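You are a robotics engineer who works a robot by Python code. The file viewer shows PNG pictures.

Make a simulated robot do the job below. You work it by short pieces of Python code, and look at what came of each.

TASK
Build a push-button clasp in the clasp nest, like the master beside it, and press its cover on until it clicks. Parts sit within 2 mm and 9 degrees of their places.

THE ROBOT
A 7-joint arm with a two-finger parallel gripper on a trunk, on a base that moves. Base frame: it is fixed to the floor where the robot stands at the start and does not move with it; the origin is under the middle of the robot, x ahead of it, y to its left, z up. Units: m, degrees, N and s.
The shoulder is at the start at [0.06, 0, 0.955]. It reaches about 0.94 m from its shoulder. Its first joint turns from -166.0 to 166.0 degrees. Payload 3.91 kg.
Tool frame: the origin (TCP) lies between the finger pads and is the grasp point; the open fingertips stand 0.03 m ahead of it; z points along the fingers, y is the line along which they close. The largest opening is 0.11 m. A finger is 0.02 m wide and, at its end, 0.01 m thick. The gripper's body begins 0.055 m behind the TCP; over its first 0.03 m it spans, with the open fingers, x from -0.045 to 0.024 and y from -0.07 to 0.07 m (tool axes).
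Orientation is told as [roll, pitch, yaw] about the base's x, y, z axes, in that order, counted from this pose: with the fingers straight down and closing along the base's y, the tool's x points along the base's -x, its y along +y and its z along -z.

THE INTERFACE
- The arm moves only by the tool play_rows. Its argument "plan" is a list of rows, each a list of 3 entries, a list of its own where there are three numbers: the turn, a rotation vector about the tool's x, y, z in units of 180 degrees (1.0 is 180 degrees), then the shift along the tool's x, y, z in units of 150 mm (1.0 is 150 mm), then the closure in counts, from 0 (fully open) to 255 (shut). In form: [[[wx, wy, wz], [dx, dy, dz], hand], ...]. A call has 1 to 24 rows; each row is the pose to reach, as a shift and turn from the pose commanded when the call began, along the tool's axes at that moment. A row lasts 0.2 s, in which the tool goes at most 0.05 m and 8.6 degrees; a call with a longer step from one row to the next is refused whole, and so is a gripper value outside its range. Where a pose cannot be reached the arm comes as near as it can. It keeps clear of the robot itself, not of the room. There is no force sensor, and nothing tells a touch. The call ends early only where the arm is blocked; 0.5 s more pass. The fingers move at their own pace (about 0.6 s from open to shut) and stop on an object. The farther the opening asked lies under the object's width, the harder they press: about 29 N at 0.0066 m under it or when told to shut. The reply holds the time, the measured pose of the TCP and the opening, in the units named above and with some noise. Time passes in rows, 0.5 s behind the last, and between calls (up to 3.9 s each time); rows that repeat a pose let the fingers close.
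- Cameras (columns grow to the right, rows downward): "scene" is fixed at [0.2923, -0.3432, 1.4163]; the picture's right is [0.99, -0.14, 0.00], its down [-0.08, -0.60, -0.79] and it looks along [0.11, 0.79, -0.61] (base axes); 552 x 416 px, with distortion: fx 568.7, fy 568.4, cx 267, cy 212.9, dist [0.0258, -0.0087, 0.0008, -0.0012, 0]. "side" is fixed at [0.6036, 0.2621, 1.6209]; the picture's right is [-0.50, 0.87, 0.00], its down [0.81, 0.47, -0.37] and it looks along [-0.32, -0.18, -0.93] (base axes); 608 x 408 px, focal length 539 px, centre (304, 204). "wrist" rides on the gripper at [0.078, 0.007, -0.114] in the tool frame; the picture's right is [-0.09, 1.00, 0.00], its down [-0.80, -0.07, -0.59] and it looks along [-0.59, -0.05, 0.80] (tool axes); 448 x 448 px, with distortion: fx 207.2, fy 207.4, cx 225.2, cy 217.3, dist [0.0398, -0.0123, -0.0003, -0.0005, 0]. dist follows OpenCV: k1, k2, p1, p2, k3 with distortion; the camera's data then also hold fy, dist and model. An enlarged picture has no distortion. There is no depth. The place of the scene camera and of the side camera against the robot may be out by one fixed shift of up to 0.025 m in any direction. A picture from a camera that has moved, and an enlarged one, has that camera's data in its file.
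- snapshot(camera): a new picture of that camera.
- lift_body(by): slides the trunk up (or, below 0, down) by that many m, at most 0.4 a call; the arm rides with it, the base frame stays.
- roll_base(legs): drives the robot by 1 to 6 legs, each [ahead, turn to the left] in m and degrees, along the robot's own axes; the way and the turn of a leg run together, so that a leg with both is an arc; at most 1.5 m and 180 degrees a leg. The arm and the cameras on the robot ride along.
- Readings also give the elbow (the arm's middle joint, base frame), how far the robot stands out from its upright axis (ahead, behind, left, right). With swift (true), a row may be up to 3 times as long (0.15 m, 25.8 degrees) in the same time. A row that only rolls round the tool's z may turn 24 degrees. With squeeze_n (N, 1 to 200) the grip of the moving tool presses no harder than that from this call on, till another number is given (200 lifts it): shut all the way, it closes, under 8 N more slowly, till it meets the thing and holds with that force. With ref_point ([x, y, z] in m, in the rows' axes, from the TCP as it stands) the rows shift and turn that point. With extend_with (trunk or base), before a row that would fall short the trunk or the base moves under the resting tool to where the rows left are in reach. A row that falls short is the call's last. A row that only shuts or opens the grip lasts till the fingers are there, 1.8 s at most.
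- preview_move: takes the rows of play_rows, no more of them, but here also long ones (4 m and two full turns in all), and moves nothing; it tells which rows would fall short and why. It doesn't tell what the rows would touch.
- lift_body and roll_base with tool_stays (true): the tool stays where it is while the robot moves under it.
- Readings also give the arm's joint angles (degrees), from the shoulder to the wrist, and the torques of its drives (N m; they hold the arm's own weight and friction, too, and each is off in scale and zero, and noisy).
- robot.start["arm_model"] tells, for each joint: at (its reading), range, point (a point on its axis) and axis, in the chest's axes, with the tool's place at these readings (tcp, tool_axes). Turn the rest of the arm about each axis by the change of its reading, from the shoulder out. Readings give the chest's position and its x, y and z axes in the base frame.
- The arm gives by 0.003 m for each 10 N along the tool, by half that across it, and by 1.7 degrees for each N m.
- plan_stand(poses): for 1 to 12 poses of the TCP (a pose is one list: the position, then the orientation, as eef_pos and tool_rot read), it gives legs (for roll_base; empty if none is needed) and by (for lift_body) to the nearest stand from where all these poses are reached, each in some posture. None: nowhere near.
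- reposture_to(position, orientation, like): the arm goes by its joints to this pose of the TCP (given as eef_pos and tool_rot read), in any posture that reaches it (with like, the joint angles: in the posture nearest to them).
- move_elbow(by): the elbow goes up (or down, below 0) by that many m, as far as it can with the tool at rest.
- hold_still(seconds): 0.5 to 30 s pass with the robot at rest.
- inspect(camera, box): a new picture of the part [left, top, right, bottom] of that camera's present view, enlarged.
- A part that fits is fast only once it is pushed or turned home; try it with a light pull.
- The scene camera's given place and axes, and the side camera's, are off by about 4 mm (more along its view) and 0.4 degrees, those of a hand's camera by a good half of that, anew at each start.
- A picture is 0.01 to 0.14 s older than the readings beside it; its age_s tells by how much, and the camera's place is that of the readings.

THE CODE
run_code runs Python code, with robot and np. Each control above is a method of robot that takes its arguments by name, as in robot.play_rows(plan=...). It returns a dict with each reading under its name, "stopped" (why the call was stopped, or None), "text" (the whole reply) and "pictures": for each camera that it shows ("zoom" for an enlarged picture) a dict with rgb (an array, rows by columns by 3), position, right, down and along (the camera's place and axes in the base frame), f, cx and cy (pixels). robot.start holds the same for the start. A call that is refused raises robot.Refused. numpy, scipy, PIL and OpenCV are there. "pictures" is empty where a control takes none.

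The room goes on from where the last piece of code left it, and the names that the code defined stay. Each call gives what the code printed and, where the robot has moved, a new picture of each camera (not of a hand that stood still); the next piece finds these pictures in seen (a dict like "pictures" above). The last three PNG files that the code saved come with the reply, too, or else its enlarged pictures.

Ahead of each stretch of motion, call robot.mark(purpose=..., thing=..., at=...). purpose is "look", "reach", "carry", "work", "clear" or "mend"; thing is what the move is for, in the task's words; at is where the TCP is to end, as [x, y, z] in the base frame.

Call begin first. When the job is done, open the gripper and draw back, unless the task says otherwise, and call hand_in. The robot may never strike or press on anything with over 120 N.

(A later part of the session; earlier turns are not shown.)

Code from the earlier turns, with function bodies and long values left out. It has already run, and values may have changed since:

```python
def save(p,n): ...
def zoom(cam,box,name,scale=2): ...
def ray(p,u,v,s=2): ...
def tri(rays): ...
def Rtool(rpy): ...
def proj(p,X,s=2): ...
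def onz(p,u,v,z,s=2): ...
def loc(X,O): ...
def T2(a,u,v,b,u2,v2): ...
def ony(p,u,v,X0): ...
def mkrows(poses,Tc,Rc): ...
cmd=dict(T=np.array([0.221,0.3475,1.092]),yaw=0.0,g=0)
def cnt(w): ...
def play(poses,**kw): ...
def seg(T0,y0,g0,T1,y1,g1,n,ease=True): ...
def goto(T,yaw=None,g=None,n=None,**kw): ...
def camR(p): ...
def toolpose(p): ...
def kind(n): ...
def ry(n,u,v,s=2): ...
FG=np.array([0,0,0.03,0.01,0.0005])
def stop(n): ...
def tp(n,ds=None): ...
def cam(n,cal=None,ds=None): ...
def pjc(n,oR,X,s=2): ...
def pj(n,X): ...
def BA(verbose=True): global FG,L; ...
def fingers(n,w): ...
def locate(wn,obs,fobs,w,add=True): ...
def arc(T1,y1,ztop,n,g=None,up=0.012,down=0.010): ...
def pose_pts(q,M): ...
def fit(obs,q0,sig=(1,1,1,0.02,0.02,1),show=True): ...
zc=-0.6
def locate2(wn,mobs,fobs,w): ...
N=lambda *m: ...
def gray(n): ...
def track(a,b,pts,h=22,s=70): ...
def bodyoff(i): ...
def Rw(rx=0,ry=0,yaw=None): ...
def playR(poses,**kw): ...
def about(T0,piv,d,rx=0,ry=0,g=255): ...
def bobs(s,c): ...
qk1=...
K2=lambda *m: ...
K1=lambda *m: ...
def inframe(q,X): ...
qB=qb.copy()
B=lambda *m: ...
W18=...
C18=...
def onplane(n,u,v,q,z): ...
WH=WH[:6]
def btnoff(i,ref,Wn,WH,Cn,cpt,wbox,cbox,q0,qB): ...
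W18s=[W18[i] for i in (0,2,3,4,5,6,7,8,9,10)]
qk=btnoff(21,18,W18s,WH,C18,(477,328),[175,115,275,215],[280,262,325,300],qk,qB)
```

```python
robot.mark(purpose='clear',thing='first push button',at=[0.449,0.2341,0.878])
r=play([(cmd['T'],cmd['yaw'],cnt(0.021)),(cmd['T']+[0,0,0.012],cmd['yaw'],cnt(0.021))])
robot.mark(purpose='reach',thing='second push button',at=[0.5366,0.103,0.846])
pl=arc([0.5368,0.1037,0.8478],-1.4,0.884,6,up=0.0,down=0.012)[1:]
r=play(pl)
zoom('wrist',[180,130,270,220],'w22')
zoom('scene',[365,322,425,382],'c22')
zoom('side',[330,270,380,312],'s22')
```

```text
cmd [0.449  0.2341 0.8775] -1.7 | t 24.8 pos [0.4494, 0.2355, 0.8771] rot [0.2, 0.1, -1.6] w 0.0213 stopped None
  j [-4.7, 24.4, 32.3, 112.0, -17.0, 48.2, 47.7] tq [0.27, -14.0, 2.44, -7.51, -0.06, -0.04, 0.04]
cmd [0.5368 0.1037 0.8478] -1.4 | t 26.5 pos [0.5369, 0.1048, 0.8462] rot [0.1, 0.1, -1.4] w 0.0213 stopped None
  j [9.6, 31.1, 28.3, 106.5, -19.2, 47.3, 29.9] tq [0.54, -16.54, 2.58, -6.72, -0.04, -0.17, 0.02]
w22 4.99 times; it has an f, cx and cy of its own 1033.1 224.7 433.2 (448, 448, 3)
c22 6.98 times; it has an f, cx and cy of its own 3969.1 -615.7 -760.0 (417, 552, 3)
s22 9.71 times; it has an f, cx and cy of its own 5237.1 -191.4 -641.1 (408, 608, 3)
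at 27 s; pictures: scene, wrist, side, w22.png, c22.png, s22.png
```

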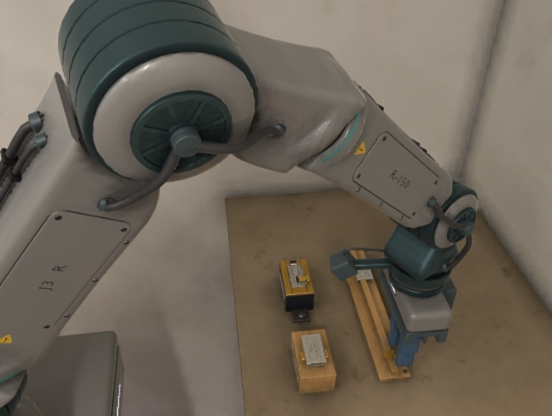

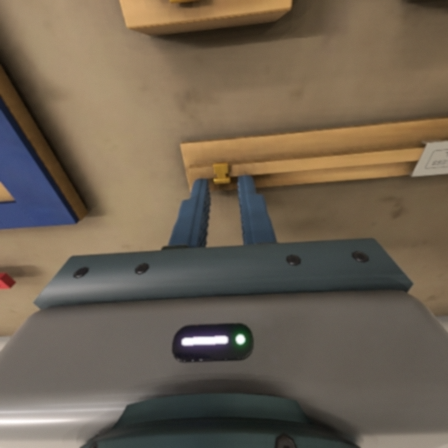

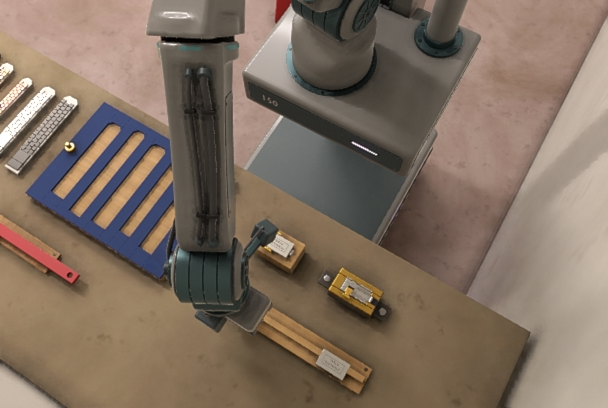

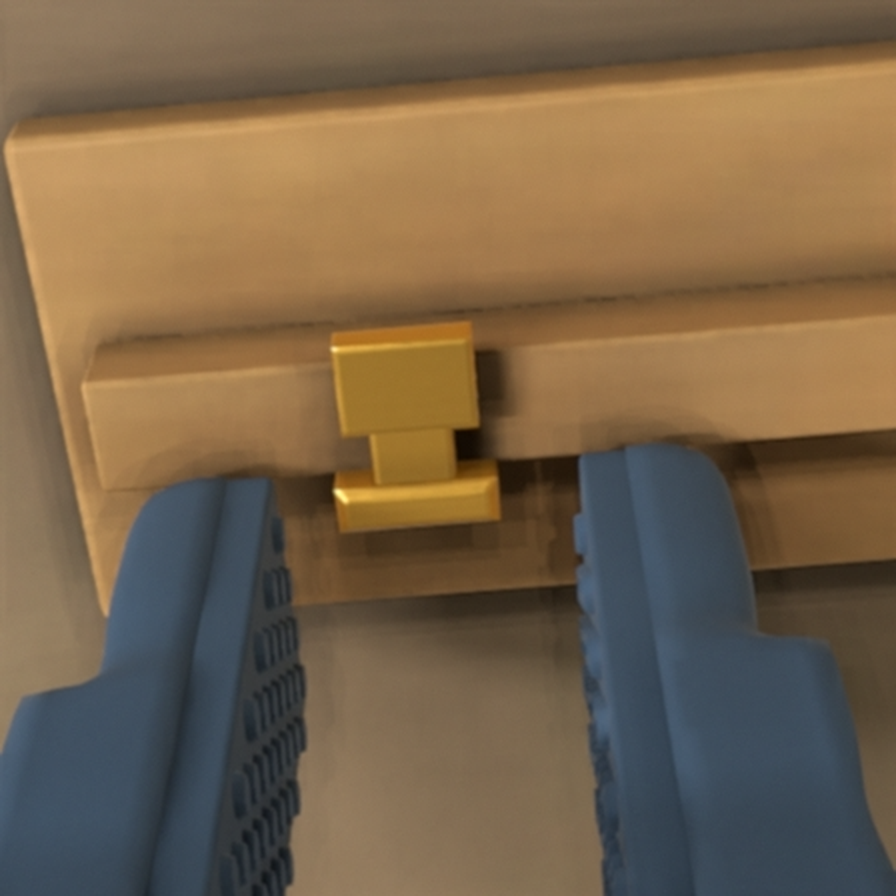

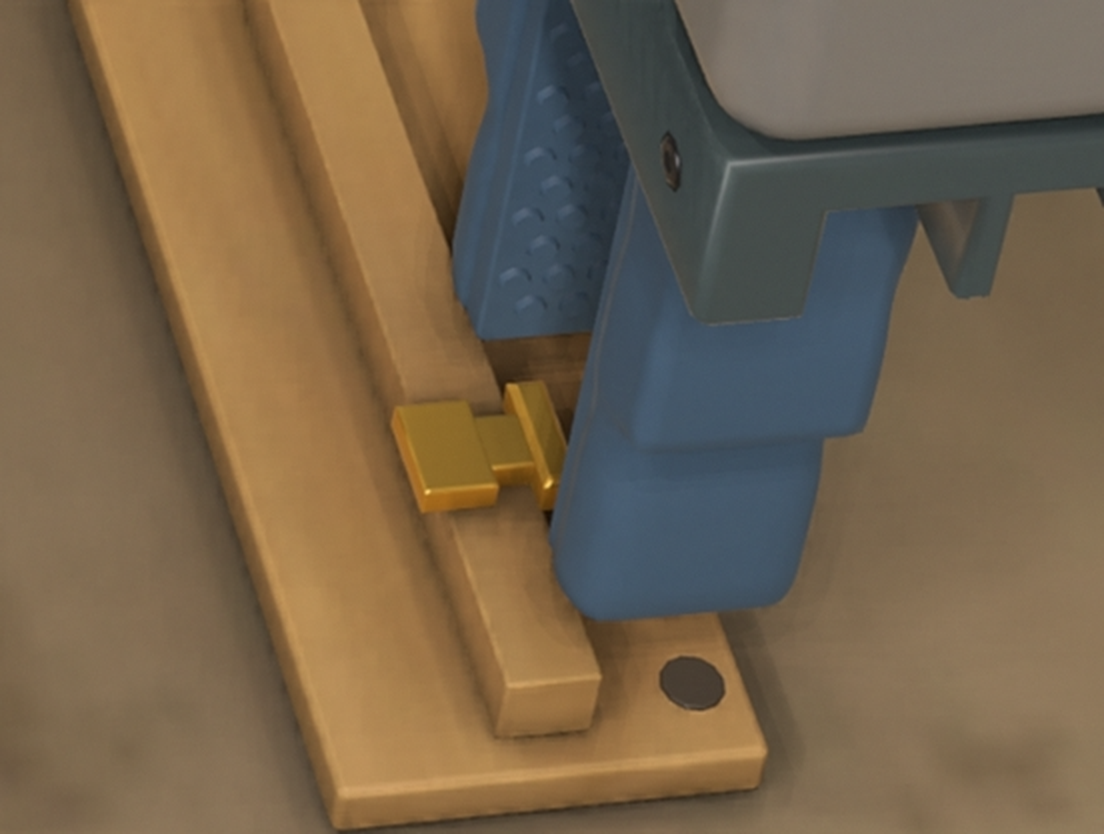

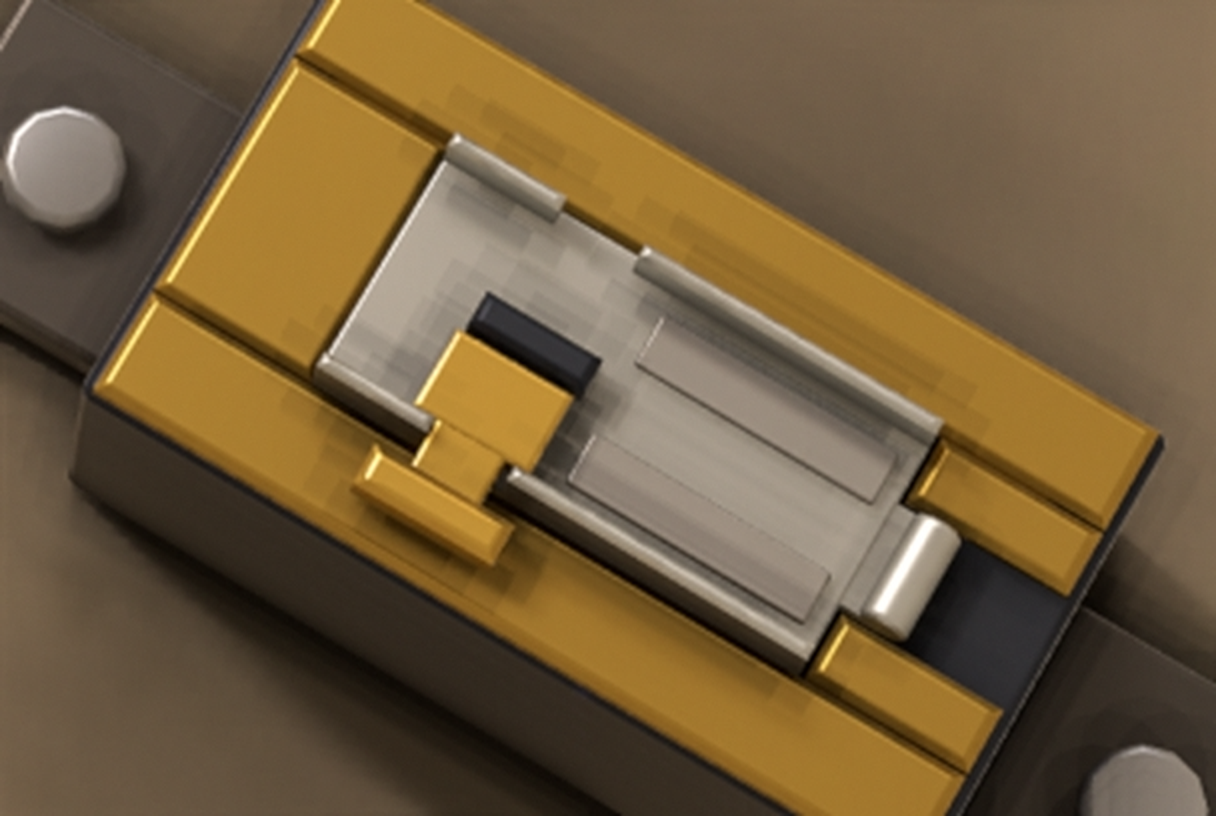

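```python
WK1=[((0.2,-4.8,0),336,349),((0.2,4.8,0),470,339),((6.7,4.8,0),478,426),((6.7,-4.8,0),344,436),((0,-5,-3),331,333),((0,5,-3),472,322),((14.2,-6.15,0.5),339,531),((14.2,6.15,0.5),501,519)]
T,R=locate2('w22',[('w22',K1(*m),u,v) for m,u,v in WK1],[('c22',1,1,480,339)],0.0213)
print('tip in button frame',inframe(qk1,T+R@np.array([FG[0],FG[1],0.0305])))
```

```text
d [-0.0008 -0.0003  0.0011 -0.      0.0001  0.0004] res px [[-2.0, 2.0], [-1.0, -0.0], [-1.0, -2.0], [1.0, -0.0], [2.0, -1.0], [-1.0, -2.0], [-0.0, 2.0], [2.0, 0.0], [-2.0, 1.0]]
tool [0.5366 0.1037 0.8464] tip [0.5364 0.1038 0.8167] rpy [ 0.14  0.15 -1.61] err vs cmd [-0.0002 -0.     -0.0014]
tip in button frame [19.8354  0.7161 -1.9206]
at 27 s; pictures: none, as the robot has not moved
```

```python
Tn=cmd['T']+[0.0,-0.0004,-0.0012]
r=play([(Tn,-1.4,255),(Tn,-1.4,255)],squeeze_n=12)
zoom('wrist',[180,130,270,220],'w23')
zoom('scene',[365,322,425,382],'c23')
```

```text
cmd [0.5368 0.1033 0.8466] -1.4 | t 27.4 pos [0.5368, 0.1037, 0.846] rot [0.1, 0.1, -1.4] w 0.0112 stopped None
  j [9.7, 31.1, 28.2, 106.6, -19.2, 47.1, 29.9] tq [0.26, -15.8, 2.86, -6.95, -0.04, -0.12, 0.06]
w23 4.99 times; it has an f, cx and cy of its own 1033.1 224.7 433.2 (448, 448, 3)
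c23 6.98 times; it has an f, cx and cy of its own 3969.1 -615.7 -760.0 (417, 552, 3)
at 27 s; pictures: scene, wrist, side, w23.png, c23.png
```

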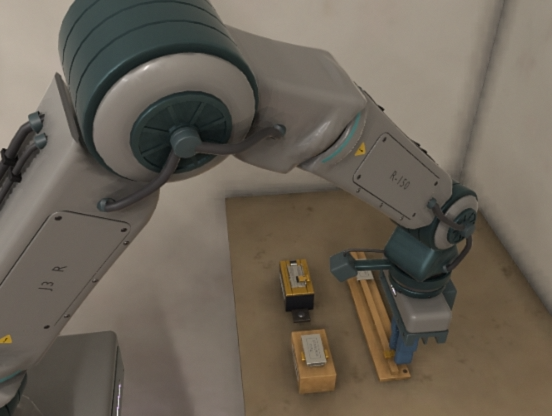

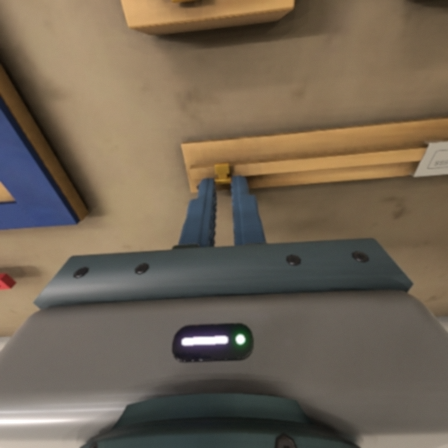

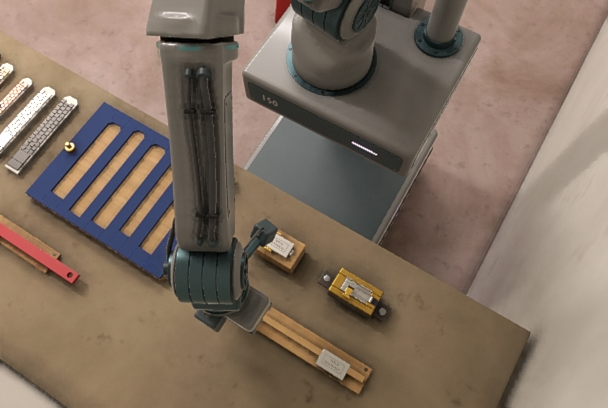

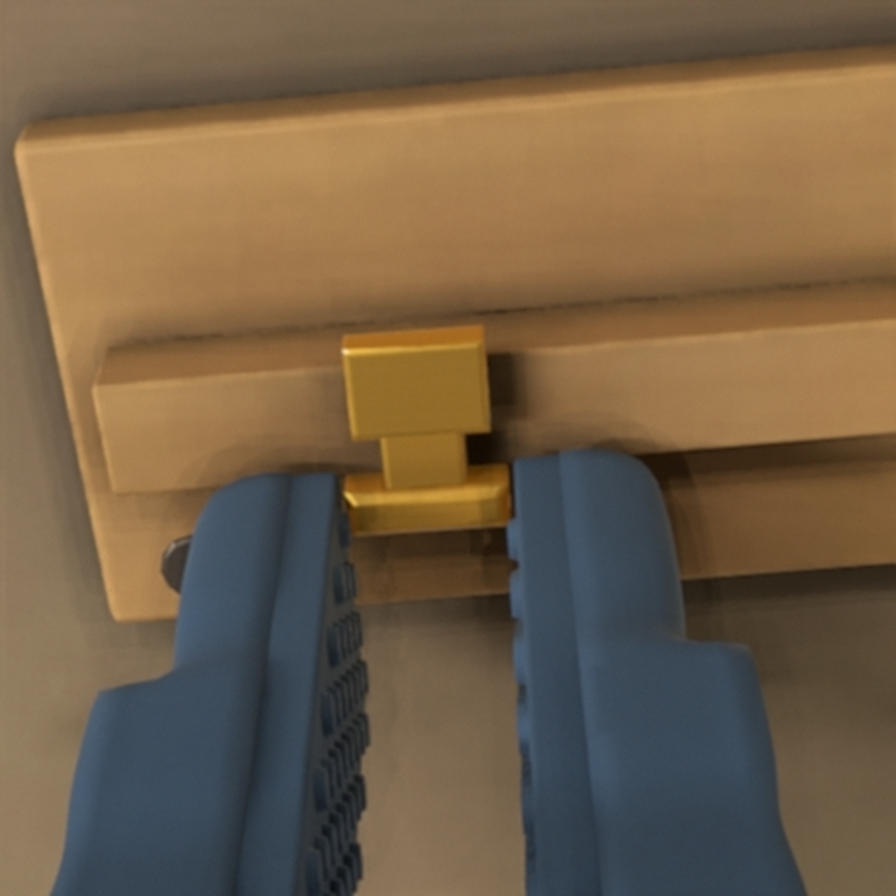

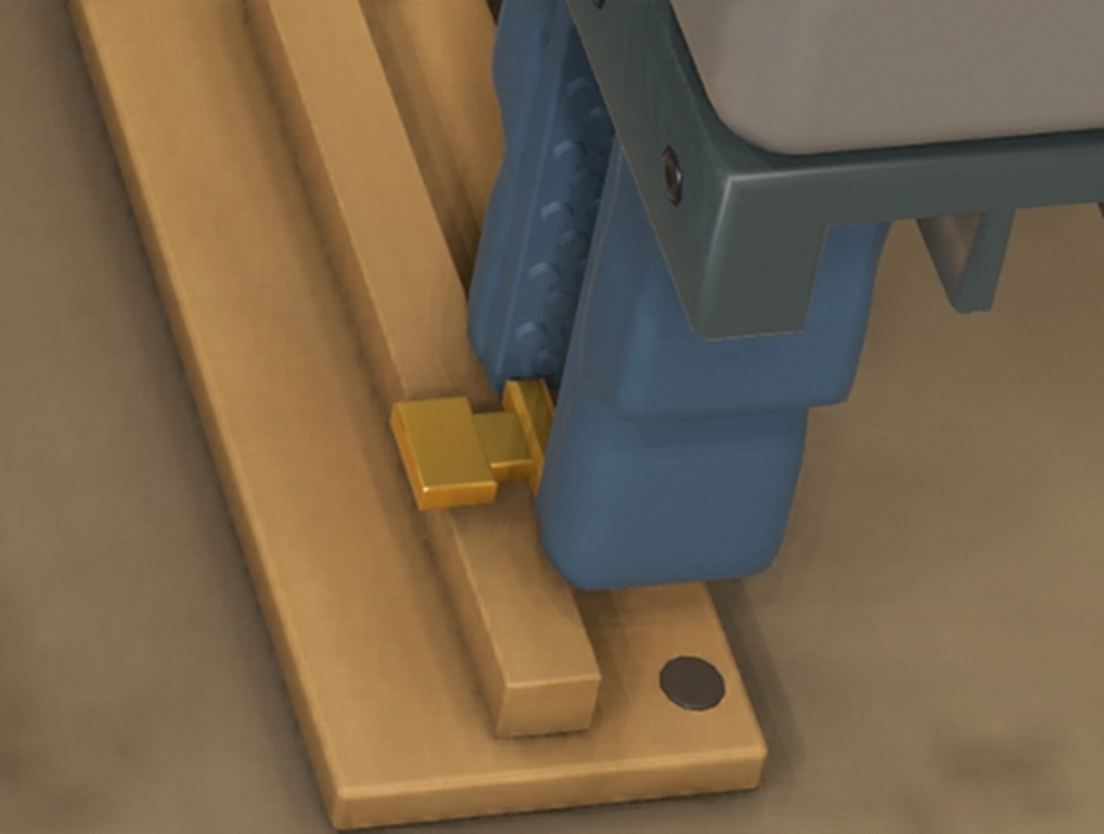

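```python
pl=arc([0.4050,0.2350,0.8738],178.3,0.892,22,up=0.016,down=0.009)
Rc=Rtool([0,0,cmd['yaw']])
rows=[[[0.,0.,-(y-cmd['yaw'])/180.],(Rc.T@(T-cmd['T'])/0.15).tolist(),255] for T,y,g in pl]
pv=robot.preview_move(plan=rows)['text'];print(pv)
if 'every row' in pv:
    robot.mark(purpose='carry',thing='second push button',at=[0.405,0.235,0.866])
    r=play(pl)
    zoom('wrist',[160,115,260,215],'w24')
    zoom('scene',[270,262,315,300],'c24')
    zoom('side',[330,270,380,312],'s24')
```

```text
every row is in reach
cmd [0.405  0.235  0.8738] 178.3 | t 32.6 pos [0.403, 0.2356, 0.8735] rot [0.3, 0.1, 178.4] w 0.0114 stopped None
  j [21.8, 39.4, 73.9, 119.3, -46.2, 58.0, -101.7] tq [0.46, -11.44, 5.69, -6.29, -0.07, -0.18, 0.04]
w24 4.49 times; it has an f, cx and cy of its own 930.9 291.5 456.5 (448, 448, 3)
c24 10.98 times; it has an f, cx and cy of its own 6243.3 -4.0 -539.1 (417, 552, 3)
s24 9.71 times; it has an f, cx and cy of its own 5237.1 -191.4 -641.1 (408, 608, 3)
at 33 s; pictures: scene, wrist, side, w24.png, c24.png, s24.png
```

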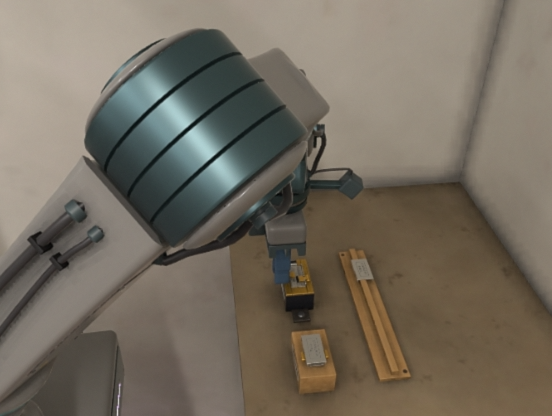

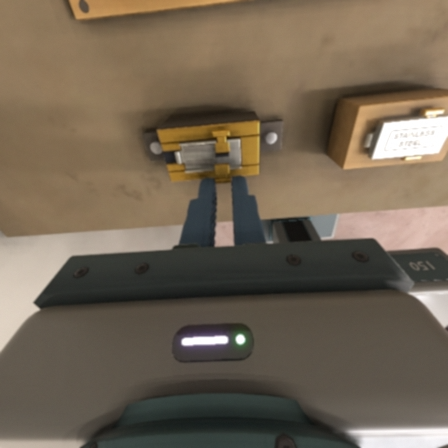

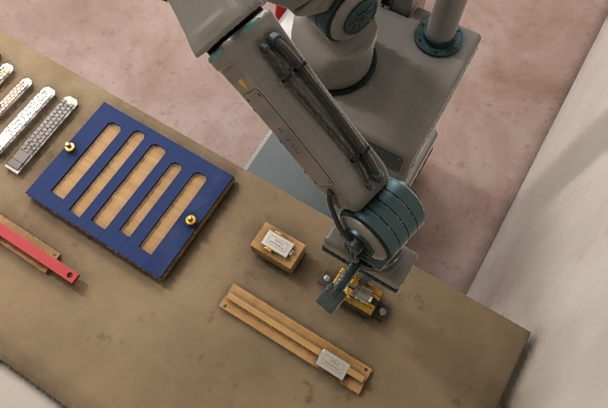

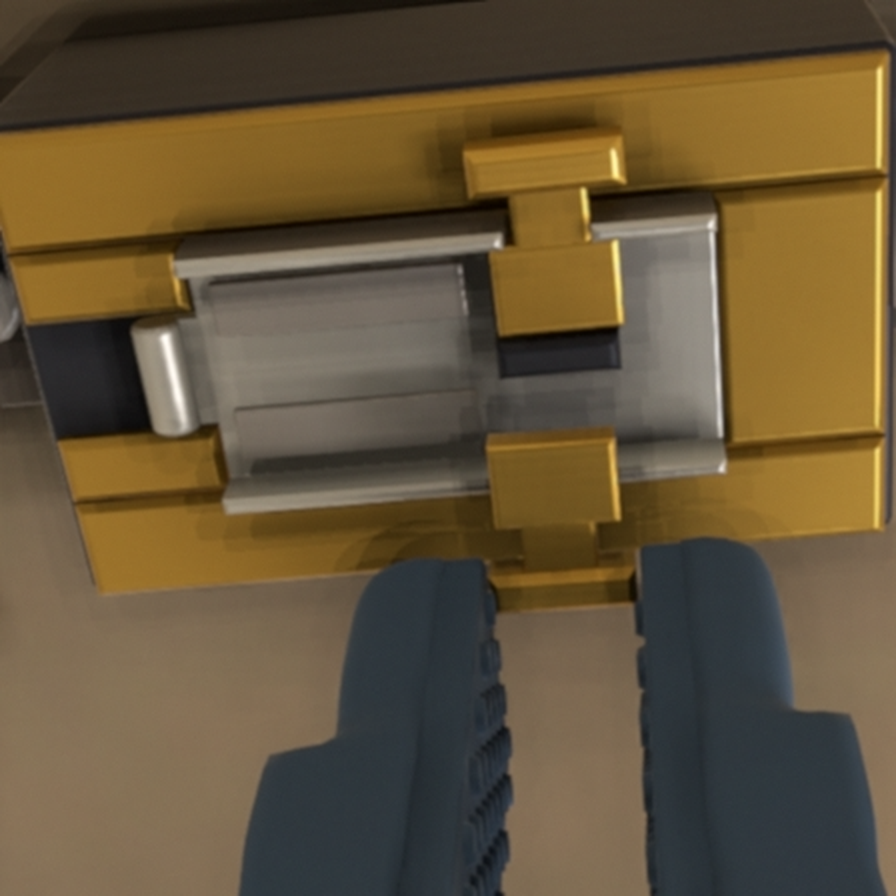

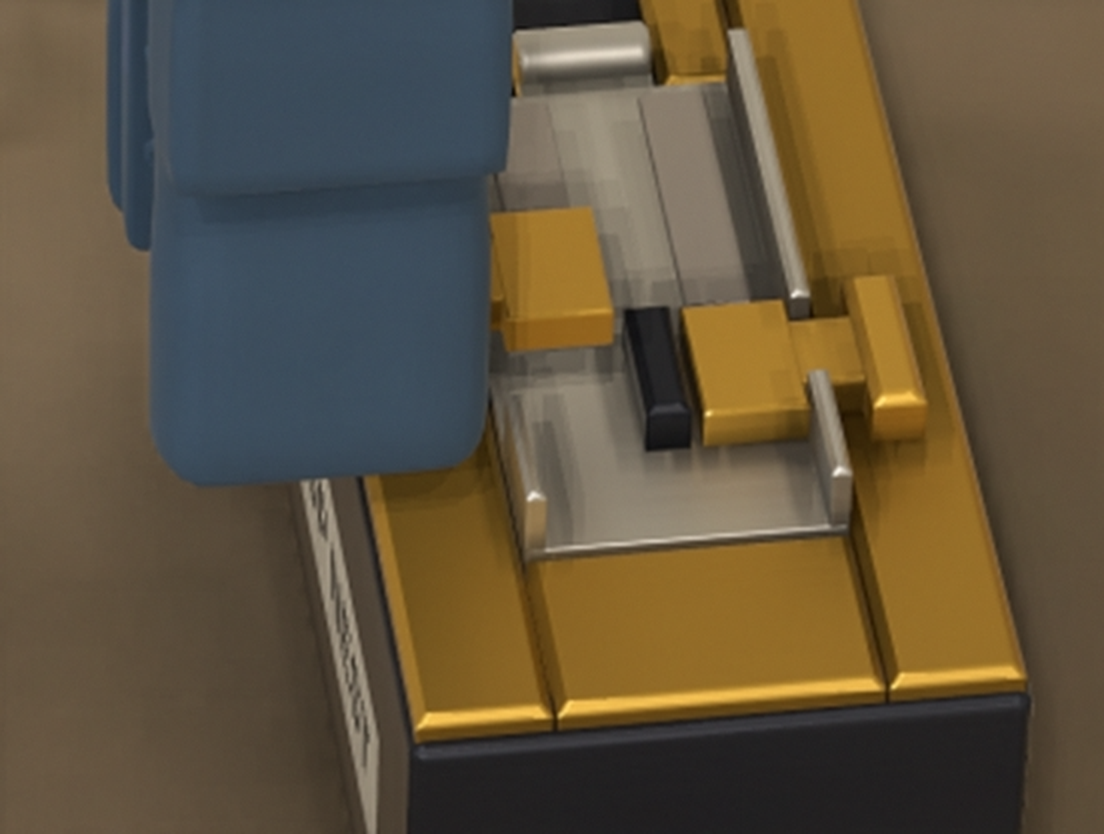

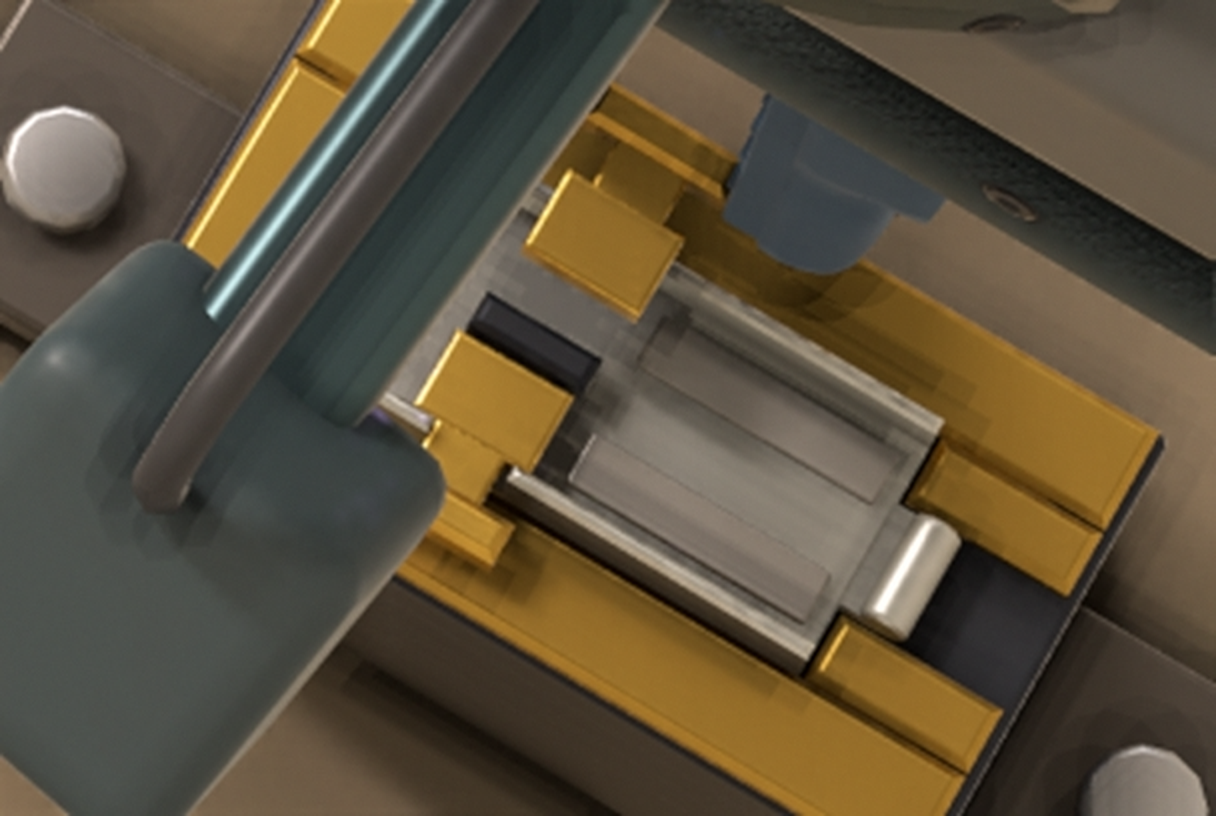

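```python
W24n=[(N(10.6,-34.9,zc),884,178),(N(-10.6,-34.9,zc),884,435),(N(19.4,-34.9,zc),884,52),(N(-19.4,-34.9,zc),883,529),(N(-19.4,34.9,zc),98,593),(N(-10.6,34.9,zc),76,503),(N(10.6,34.9,zc),9,254),(N(-5.1,34.9,zc),59,440),(N(5.1,34.9,zc),27,324)]
T,R=locate2('w24',[('w24',)+o for o in W24n],[],0.0112)
qB=fit([('s22',(-9.85,-20.8,0),455,141),('s22',(9.85,-20.8,0),326,358),('s22',(9.85,20.8,0),808,652),('s22',(-9.85,20.8,0),937,426),('c24',(-9.85,-20.8,0),535,495),('c24',(9.85,-20.8,0),841,471),('c24',(9.85,20.8,0),737,32),('w24',(9.85,-20.8,0),713,226),('w24',(-9.85,-20.8,0),723,468),('w24',(-9.85,20.8,0),227,508),('w24',(9.85,20.8,0),179,272)],qB,sig=(1,1,1,0.002,0.002,1))
WH2=[((0.2,-4.8,0),491,447),((0.2,4.8,0),611,438),((6.7,4.8,0),617,518),((6.7,-4.8,0),497,528),((0,-5,-3),487,435),((0,5,-3),613,427)]
C24=[((0.2,4.8,0),610,309),((6.7,4.8,0),510,317),((0.2,-4.8,0),589,208),((0,5,-3),612,341),((6.9,5,-3),507,350)]
S24=[((0.2,4.8,0),529,245),((0.2,-4.8,0),638,312),((6.7,-4.8,0),681,241),((6.7,4.8,0),571,174)]
qk=fit([('w24',)+o for o in WH2]+[('c24',)+o for o in C24]+[('s24',)+o for o in S24],np.r_[0.424,0.234,0.845,0,0,np.radians(178.4)],sig=(1,1,1,0.03,0.03,1))
print('button in body',inframe(qB,qk[:3]),np.degrees(qk-qB)[3:]);print('tip in button',inframe(qk,T+R@np.array([FG[0],FG[1],0.0305])))
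print('notch',[onplane('s22',u,v,qB,z).round(2) for u,v,z in[(566,200,-0.3),(643,248,-0.3),(432,421,-0.3),(512,468,-0.3)]],[onplane('w24',u,v,qB,z).round(2) for u,v,z in[(592,232,-0.3),(503,240,-0.3)]])
qk_1=fit([('s22',(0.2,-4.8,0),461,335),('s22',(0.2,4.8,0),570,400),('s22',(11.2,-5.4,1.2),378,452),('s22',(13.5,5.4,1.2),488,551),('c24',(0.2,-4.8,0),708,414),('c24',(0.2,4.8,0),684,308),('c24',(6.7,4.8,0),783,301),('c24',(11.2,-5.4,1.2),879,396),('c24',(13.5,-5.4,1.2),915,394),('c24',(13.5,5.4,1.2),890,277),('w24',(0.2,4.8,0),501,335),('w24',(0.2,-4.8,0),619,323),('w24',(6.7,-4.8,0),615,243),('w24',(6.7,4.8,0),491,253)],np.r_[0.429,0.234,0.838,0,0,np.radians(-1.6)],sig=(1,1,1,0.03,0.03,1))
print('first button in body',inframe(qB,qk_1[:3]),np.degrees(qk_1-qB)[3:])
```

```text
d [ 0.0009 -0.0012 -0.0001  0.0005 -0.0004  0.0012] res px [[1.0, -4.0], [-1.0, -2.0], [2.0, 2.0], [-1.0, -0.0], [2.0, 1.0], [-1.0, -1.0], [-0.0, 1.0], [-0.0, 2.0], [-0.0, -1.0]]
tool [0.4032 0.236  0.8742] tip [0.4033 0.2359 0.8445] rpy [  0.08   0.03 178.42] err vs cmd [-0.0018  0.001   0.0004]
fit [0.42704, 0.24234, 0.83944] [-0.05  0.   -1.67] res px [[1.0, -3.0], [-2.0, -0.0], [2.0, -2.0], [3.0, -1.0], [0.0, 1.0], [-0.0, 1.0], [1.0, -1.0], [1.0, -2.0], [1.0, 0.0], [-1.0, -1.0], [-4.0, -2.0]]
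fit [0.42326, 0.23543, 0.84659] [  0.57  -0.83 177.93] res px [[-3.0, 3.0], [-0.0, 3.0], [-1.0, 1.0], [-1.0, -1.0], [0.0, -2.0], [0.0, -3.0], [2.0, 0.0], [1.0, -1.0], [1.0, -1.0], [1.0, 4.0], [-1.0, 2.0], [-2.0, -1.0], [1.0, 0.0], [2.0, -2.0], [0.0, -3.0]]
button in body [-3.5712 -7.0196  7.1427] [  0.6214  -0.8304 179.6019]
tip in button [19.9521  0.1835 -3.2183]
notch [array([-10.13, -11.39,  -0.3 ]), array([-9.98, -4.66, -0.3 ]), array([  9.66, -11.54,  -0.3 ]), array([ 9.6 , -4.71, -0.3 ])] [array([  9.96, -11.5 ,  -0.3 ]), array([ 9.93, -4.65, -0.3 ])]
fit [0.42911, 0.23391, 0.83812] [ 0.88  1.24 -1.93] res px [[-1.0, -3.0], [1.0, -1.0], [1.0, -3.0], [1.0, -0.0], [-1.0, -1.0], [1.0, -0.0], [1.0, 1.0], [-0.0, 0.0], [-1.0, 0.0], [-3.0, -1.0], [-1.0, -3.0], [1.0, -1.0], [-0.0, -5.0], [0.0, -4.0]]
first button in body [ 2.312  -8.3709 -1.3286] [ 0.9248  1.2357 -0.2657]
at 33 s; pictures: none, as the robot has not moved
```

```python
def btnoff2(i):
    global qk
    w,c,s='w%d'%i,'c%d'%i,'s%d'%i
    zoom('wrist',[160,115,260,215],w);zoom('scene',[270,262,315,300],c);zoom('side',[330,270,380,312],s)
    pw=track('w24',w,[o[1:] for o in W24n],h=18,s=60)
    d=np.array(track('c24',c,[(190,180)],h=40,s=150)[0])-(190,180);ds=np.array(track('s24',s,[(640,280)],h=45,s=70)[0])-(640,280);print('shift',d,ds)
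    T,R=locate2(w,[(w,o[0],*p) for o,p in zip(W24n,pw)],[],0.0112)
    qk=fit([(c,m,u+d[0],v+d[1]) for m,u,v in C24]+[(w,)+o for o in WH2]+[(s,m,u+ds[0],v+ds[1]) for m,u,v in S24],qk,sig=(1,1,1,0.02,0.02,1))
    print('button in body',inframe(qB,qk[:3]),np.degrees(qk-qB)[3:]);print('tip in button',inframe(qk,T+R@np.array([FG[0],FG[1],0.0305])))
r=play([(cmd['T']+[0.0015,-0.0010,-0.0032],178.4,255)])
btnoff2(25)
```

```text
cmd [0.4065 0.234  0.8706] 178.4 | t 33.1 pos [0.4065, 0.2338, 0.8692] rot [0.2, 0.1, 178.3] w 0.0114 stopped None
  j [21.8, 39.7, 73.5, 119.4, -46.6, 57.7, -101.8] tq [0.84, -12.25, 6.29, -5.67, -0.01, -0.16, -0.02]
w25 4.49 times; it has an f, cx and cy of its own 930.9 291.5 456.5 (448, 448, 3)
c25 10.98 times; it has an f, cx and cy of its own 6243.3 -4.0 -539.1 (417, 552, 3)
s25 9.71 times; it has an f, cx and cy of its own 5237.1 -191.4 -641.1 (408, 608, 3)
shift [41.6798 59.842 ] [-40.8469  16.151 ]
d [ 0.0009  0.0005  0.0003  0.0012 -0.001   0.0045] res px [[2.0, -3.0], [-1.0, -2.0], [3.0, 3.0], [-1.0, -1.0], [3.0, 0.0], [0.0, -2.0], [-32.0, 4.0], [1.0, -0.0], [-43.0, 3.0]]
tool [0.4056 0.234  0.8711] tip [0.4057 0.2339 0.8414] rpy [  0.13   0.19 178.49] err vs cmd [-0.0009 -0.      0.0005]
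fit [0.4255, 0.23335, 0.84314] [  0.56  -0.75 178.64] res px [[-1.0, -2.0], [-1.0, -2.0], [-3.0, -3.0], [-1.0, 2.0], [-2.0, 1.0], [-2.0, 4.0], [0.0, 3.0], [1.0, 1.0], [1.0, 0.0], [1.0, -1.0], [0.0, -3.0], [-4.0, 6.0], [-1.0, 6.0], [-1.0, 3.0], [-3.0, 4.0]]
button in body [-1.2773 -9.033   3.6943] [  0.6123  -0.7517 180.3081]
tip in button [19.7236 -0.0626 -2.8033]
at 33 s; pictures: scene, wrist, side, w25.png, c25.png, s25.png
```

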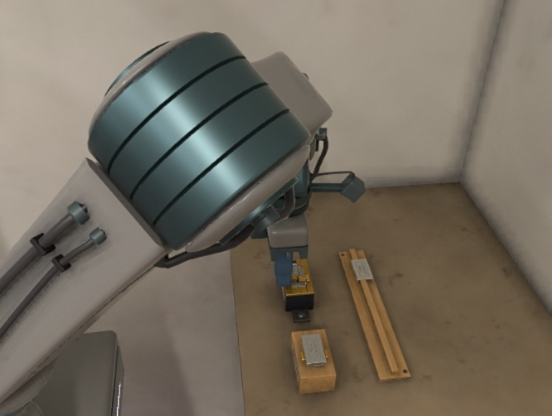

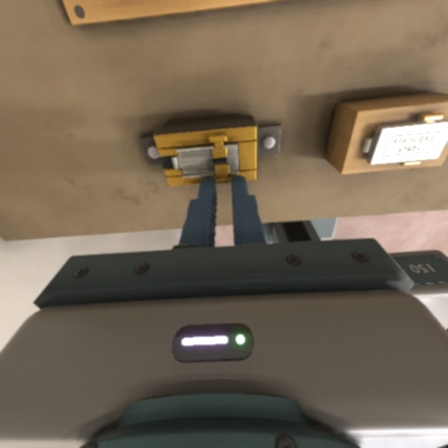

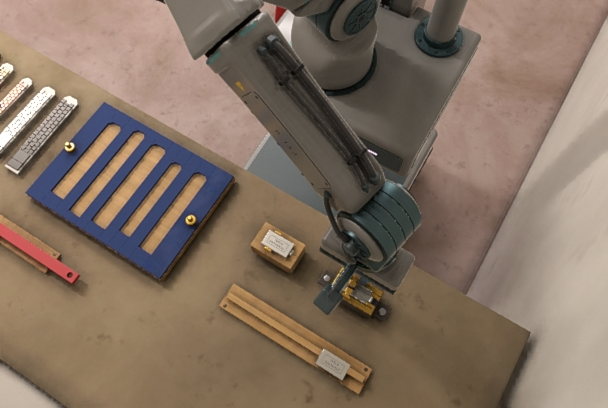

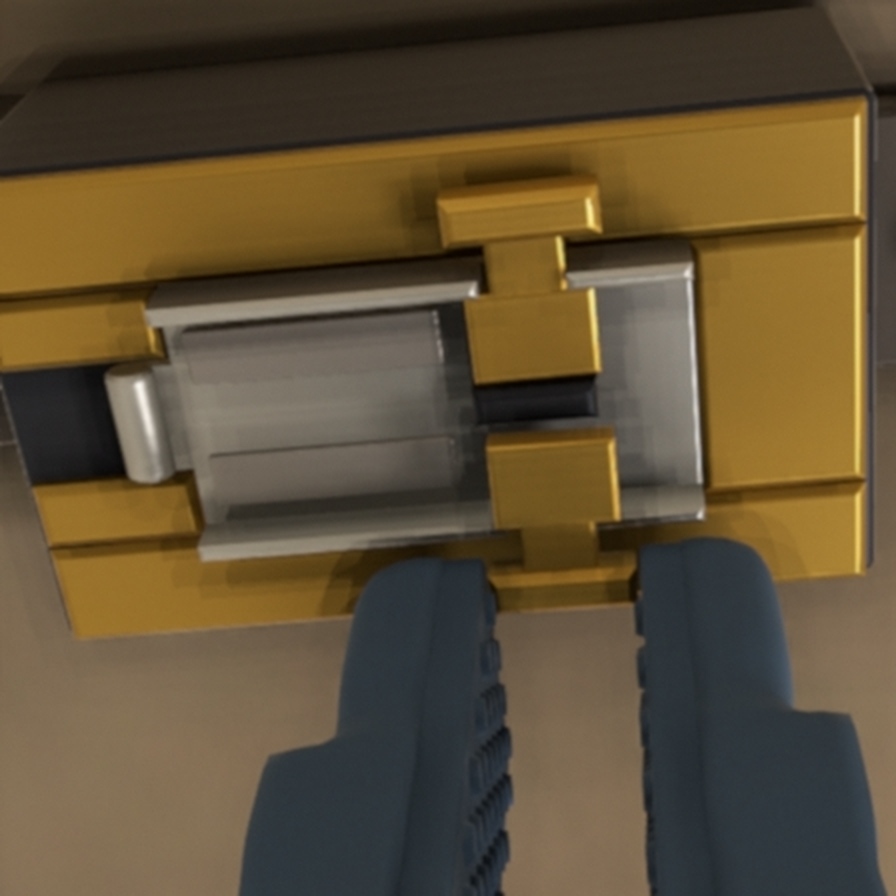

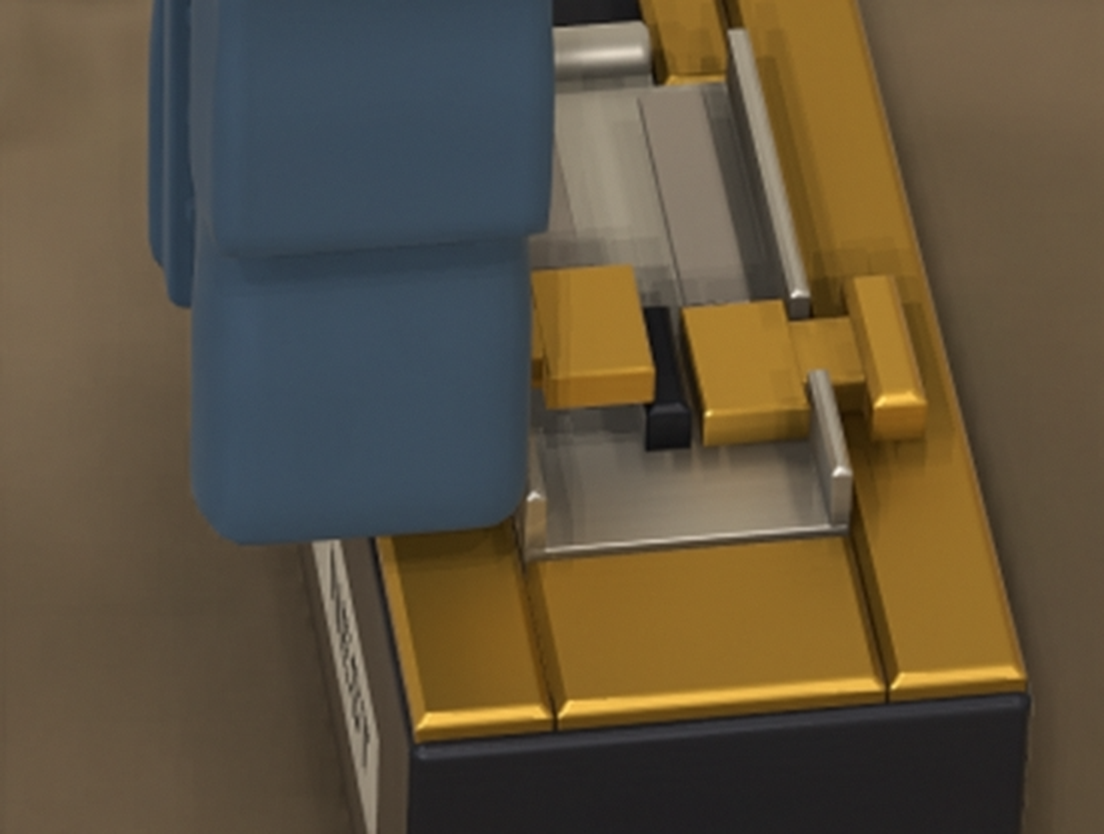

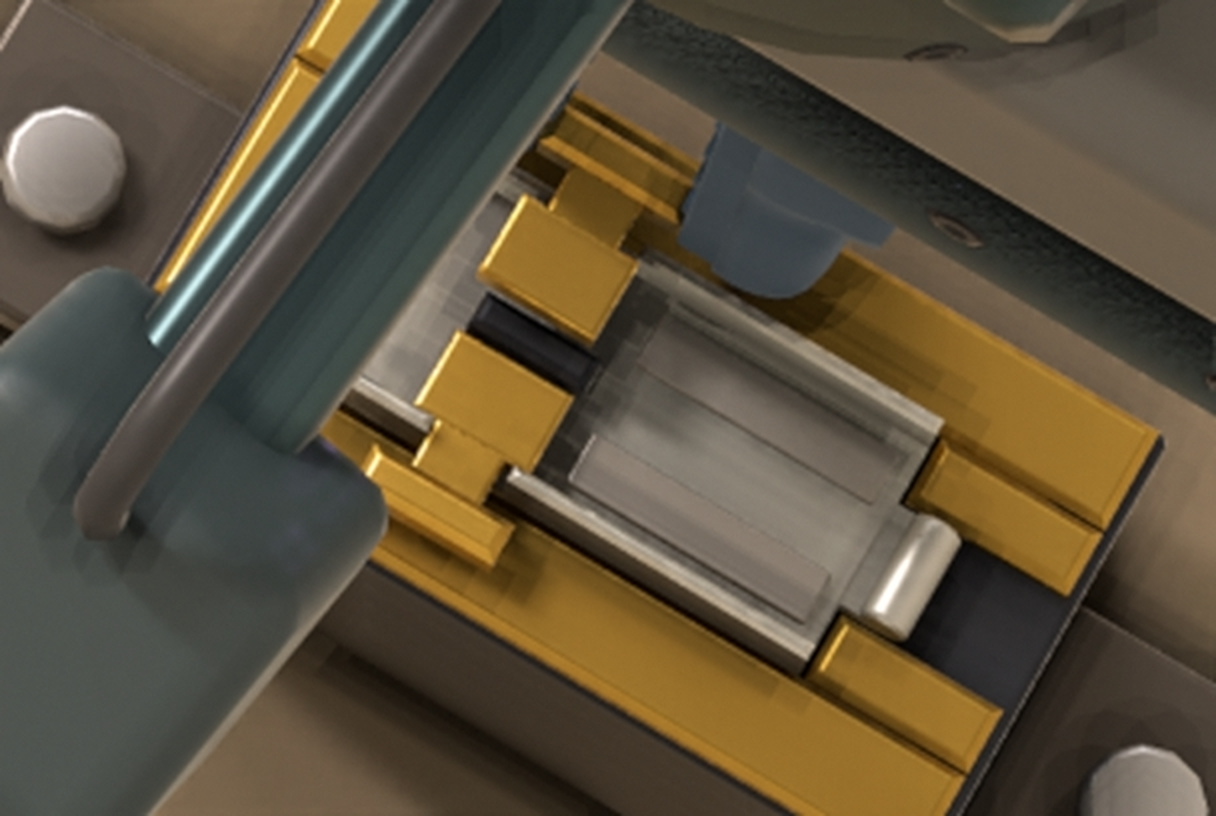

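```python
W24n=[W24n[i] for i in(0,1,2,3,4,5,7)]
r=play([(cmd['T']+[-0.0004,0.0007,-0.0002],178.3,255)])
btnoff2(26)
```

```text
cmd [0.4061 0.2347 0.8704] 178.3 | t 33.4 pos [0.4063, 0.2338, 0.8693] rot [0.2, 0.1, 178.3] w 0.0114 stopped None
  j [21.8, 39.6, 73.5, 119.4, -46.6, 57.7, -101.7] tq [0.94, -12.6, 6.12, -5.74, 0.06, -0.04, 0.01]
w26 4.49 times; it has an f, cx and cy of its own 930.9 291.5 456.5 (448, 448, 3)
c26 10.98 times; it has an f, cx and cy of its own 6243.3 -4.0 -539.1 (417, 552, 3)
s26 9.71 times; it has an f, cx and cy of its own 5237.1 -191.4 -641.1 (408, 608, 3)
shift [39.0367 58.075 ] [-42.8767  19.5891]
d [ 0.0008  0.0004  0.      0.0013 -0.0003  0.0021] res px [[1.0, -4.0], [-1.0, -2.0], [2.0, 2.0], [-1.0, -1.0], [3.0, 5.0], [-2.0, -1.0], [-1.0, 2.0]]
tool [0.4053 0.234  0.8709] tip [0.4055 0.2339 0.8412] rpy [  0.14   0.15 178.35] err vs cmd [-0.0008 -0.0007  0.0005]
fit [0.42545, 0.23328, 0.84327] [  0.56  -0.85 178.03] res px [[1.0, -0.0], [0.0, -2.0], [-0.0, -2.0], [0.0, 4.0], [-1.0, 2.0], [-2.0, 3.0], [0.0, 3.0], [0.0, 1.0], [0.0, -1.0], [1.0, -2.0], [1.0, -3.0], [-2.0, 1.0], [0.0, 2.0], [1.0, -1.0], [-0.0, -1.0]]
button in body [-1.3243 -9.1085  3.826 ] [  0.6086  -0.8503 179.6999]
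tip in button [19.9319  0.0838 -3.1703]
at 33 s; pictures: scene, wrist, side, w26.png, c26.png, s26.png
```

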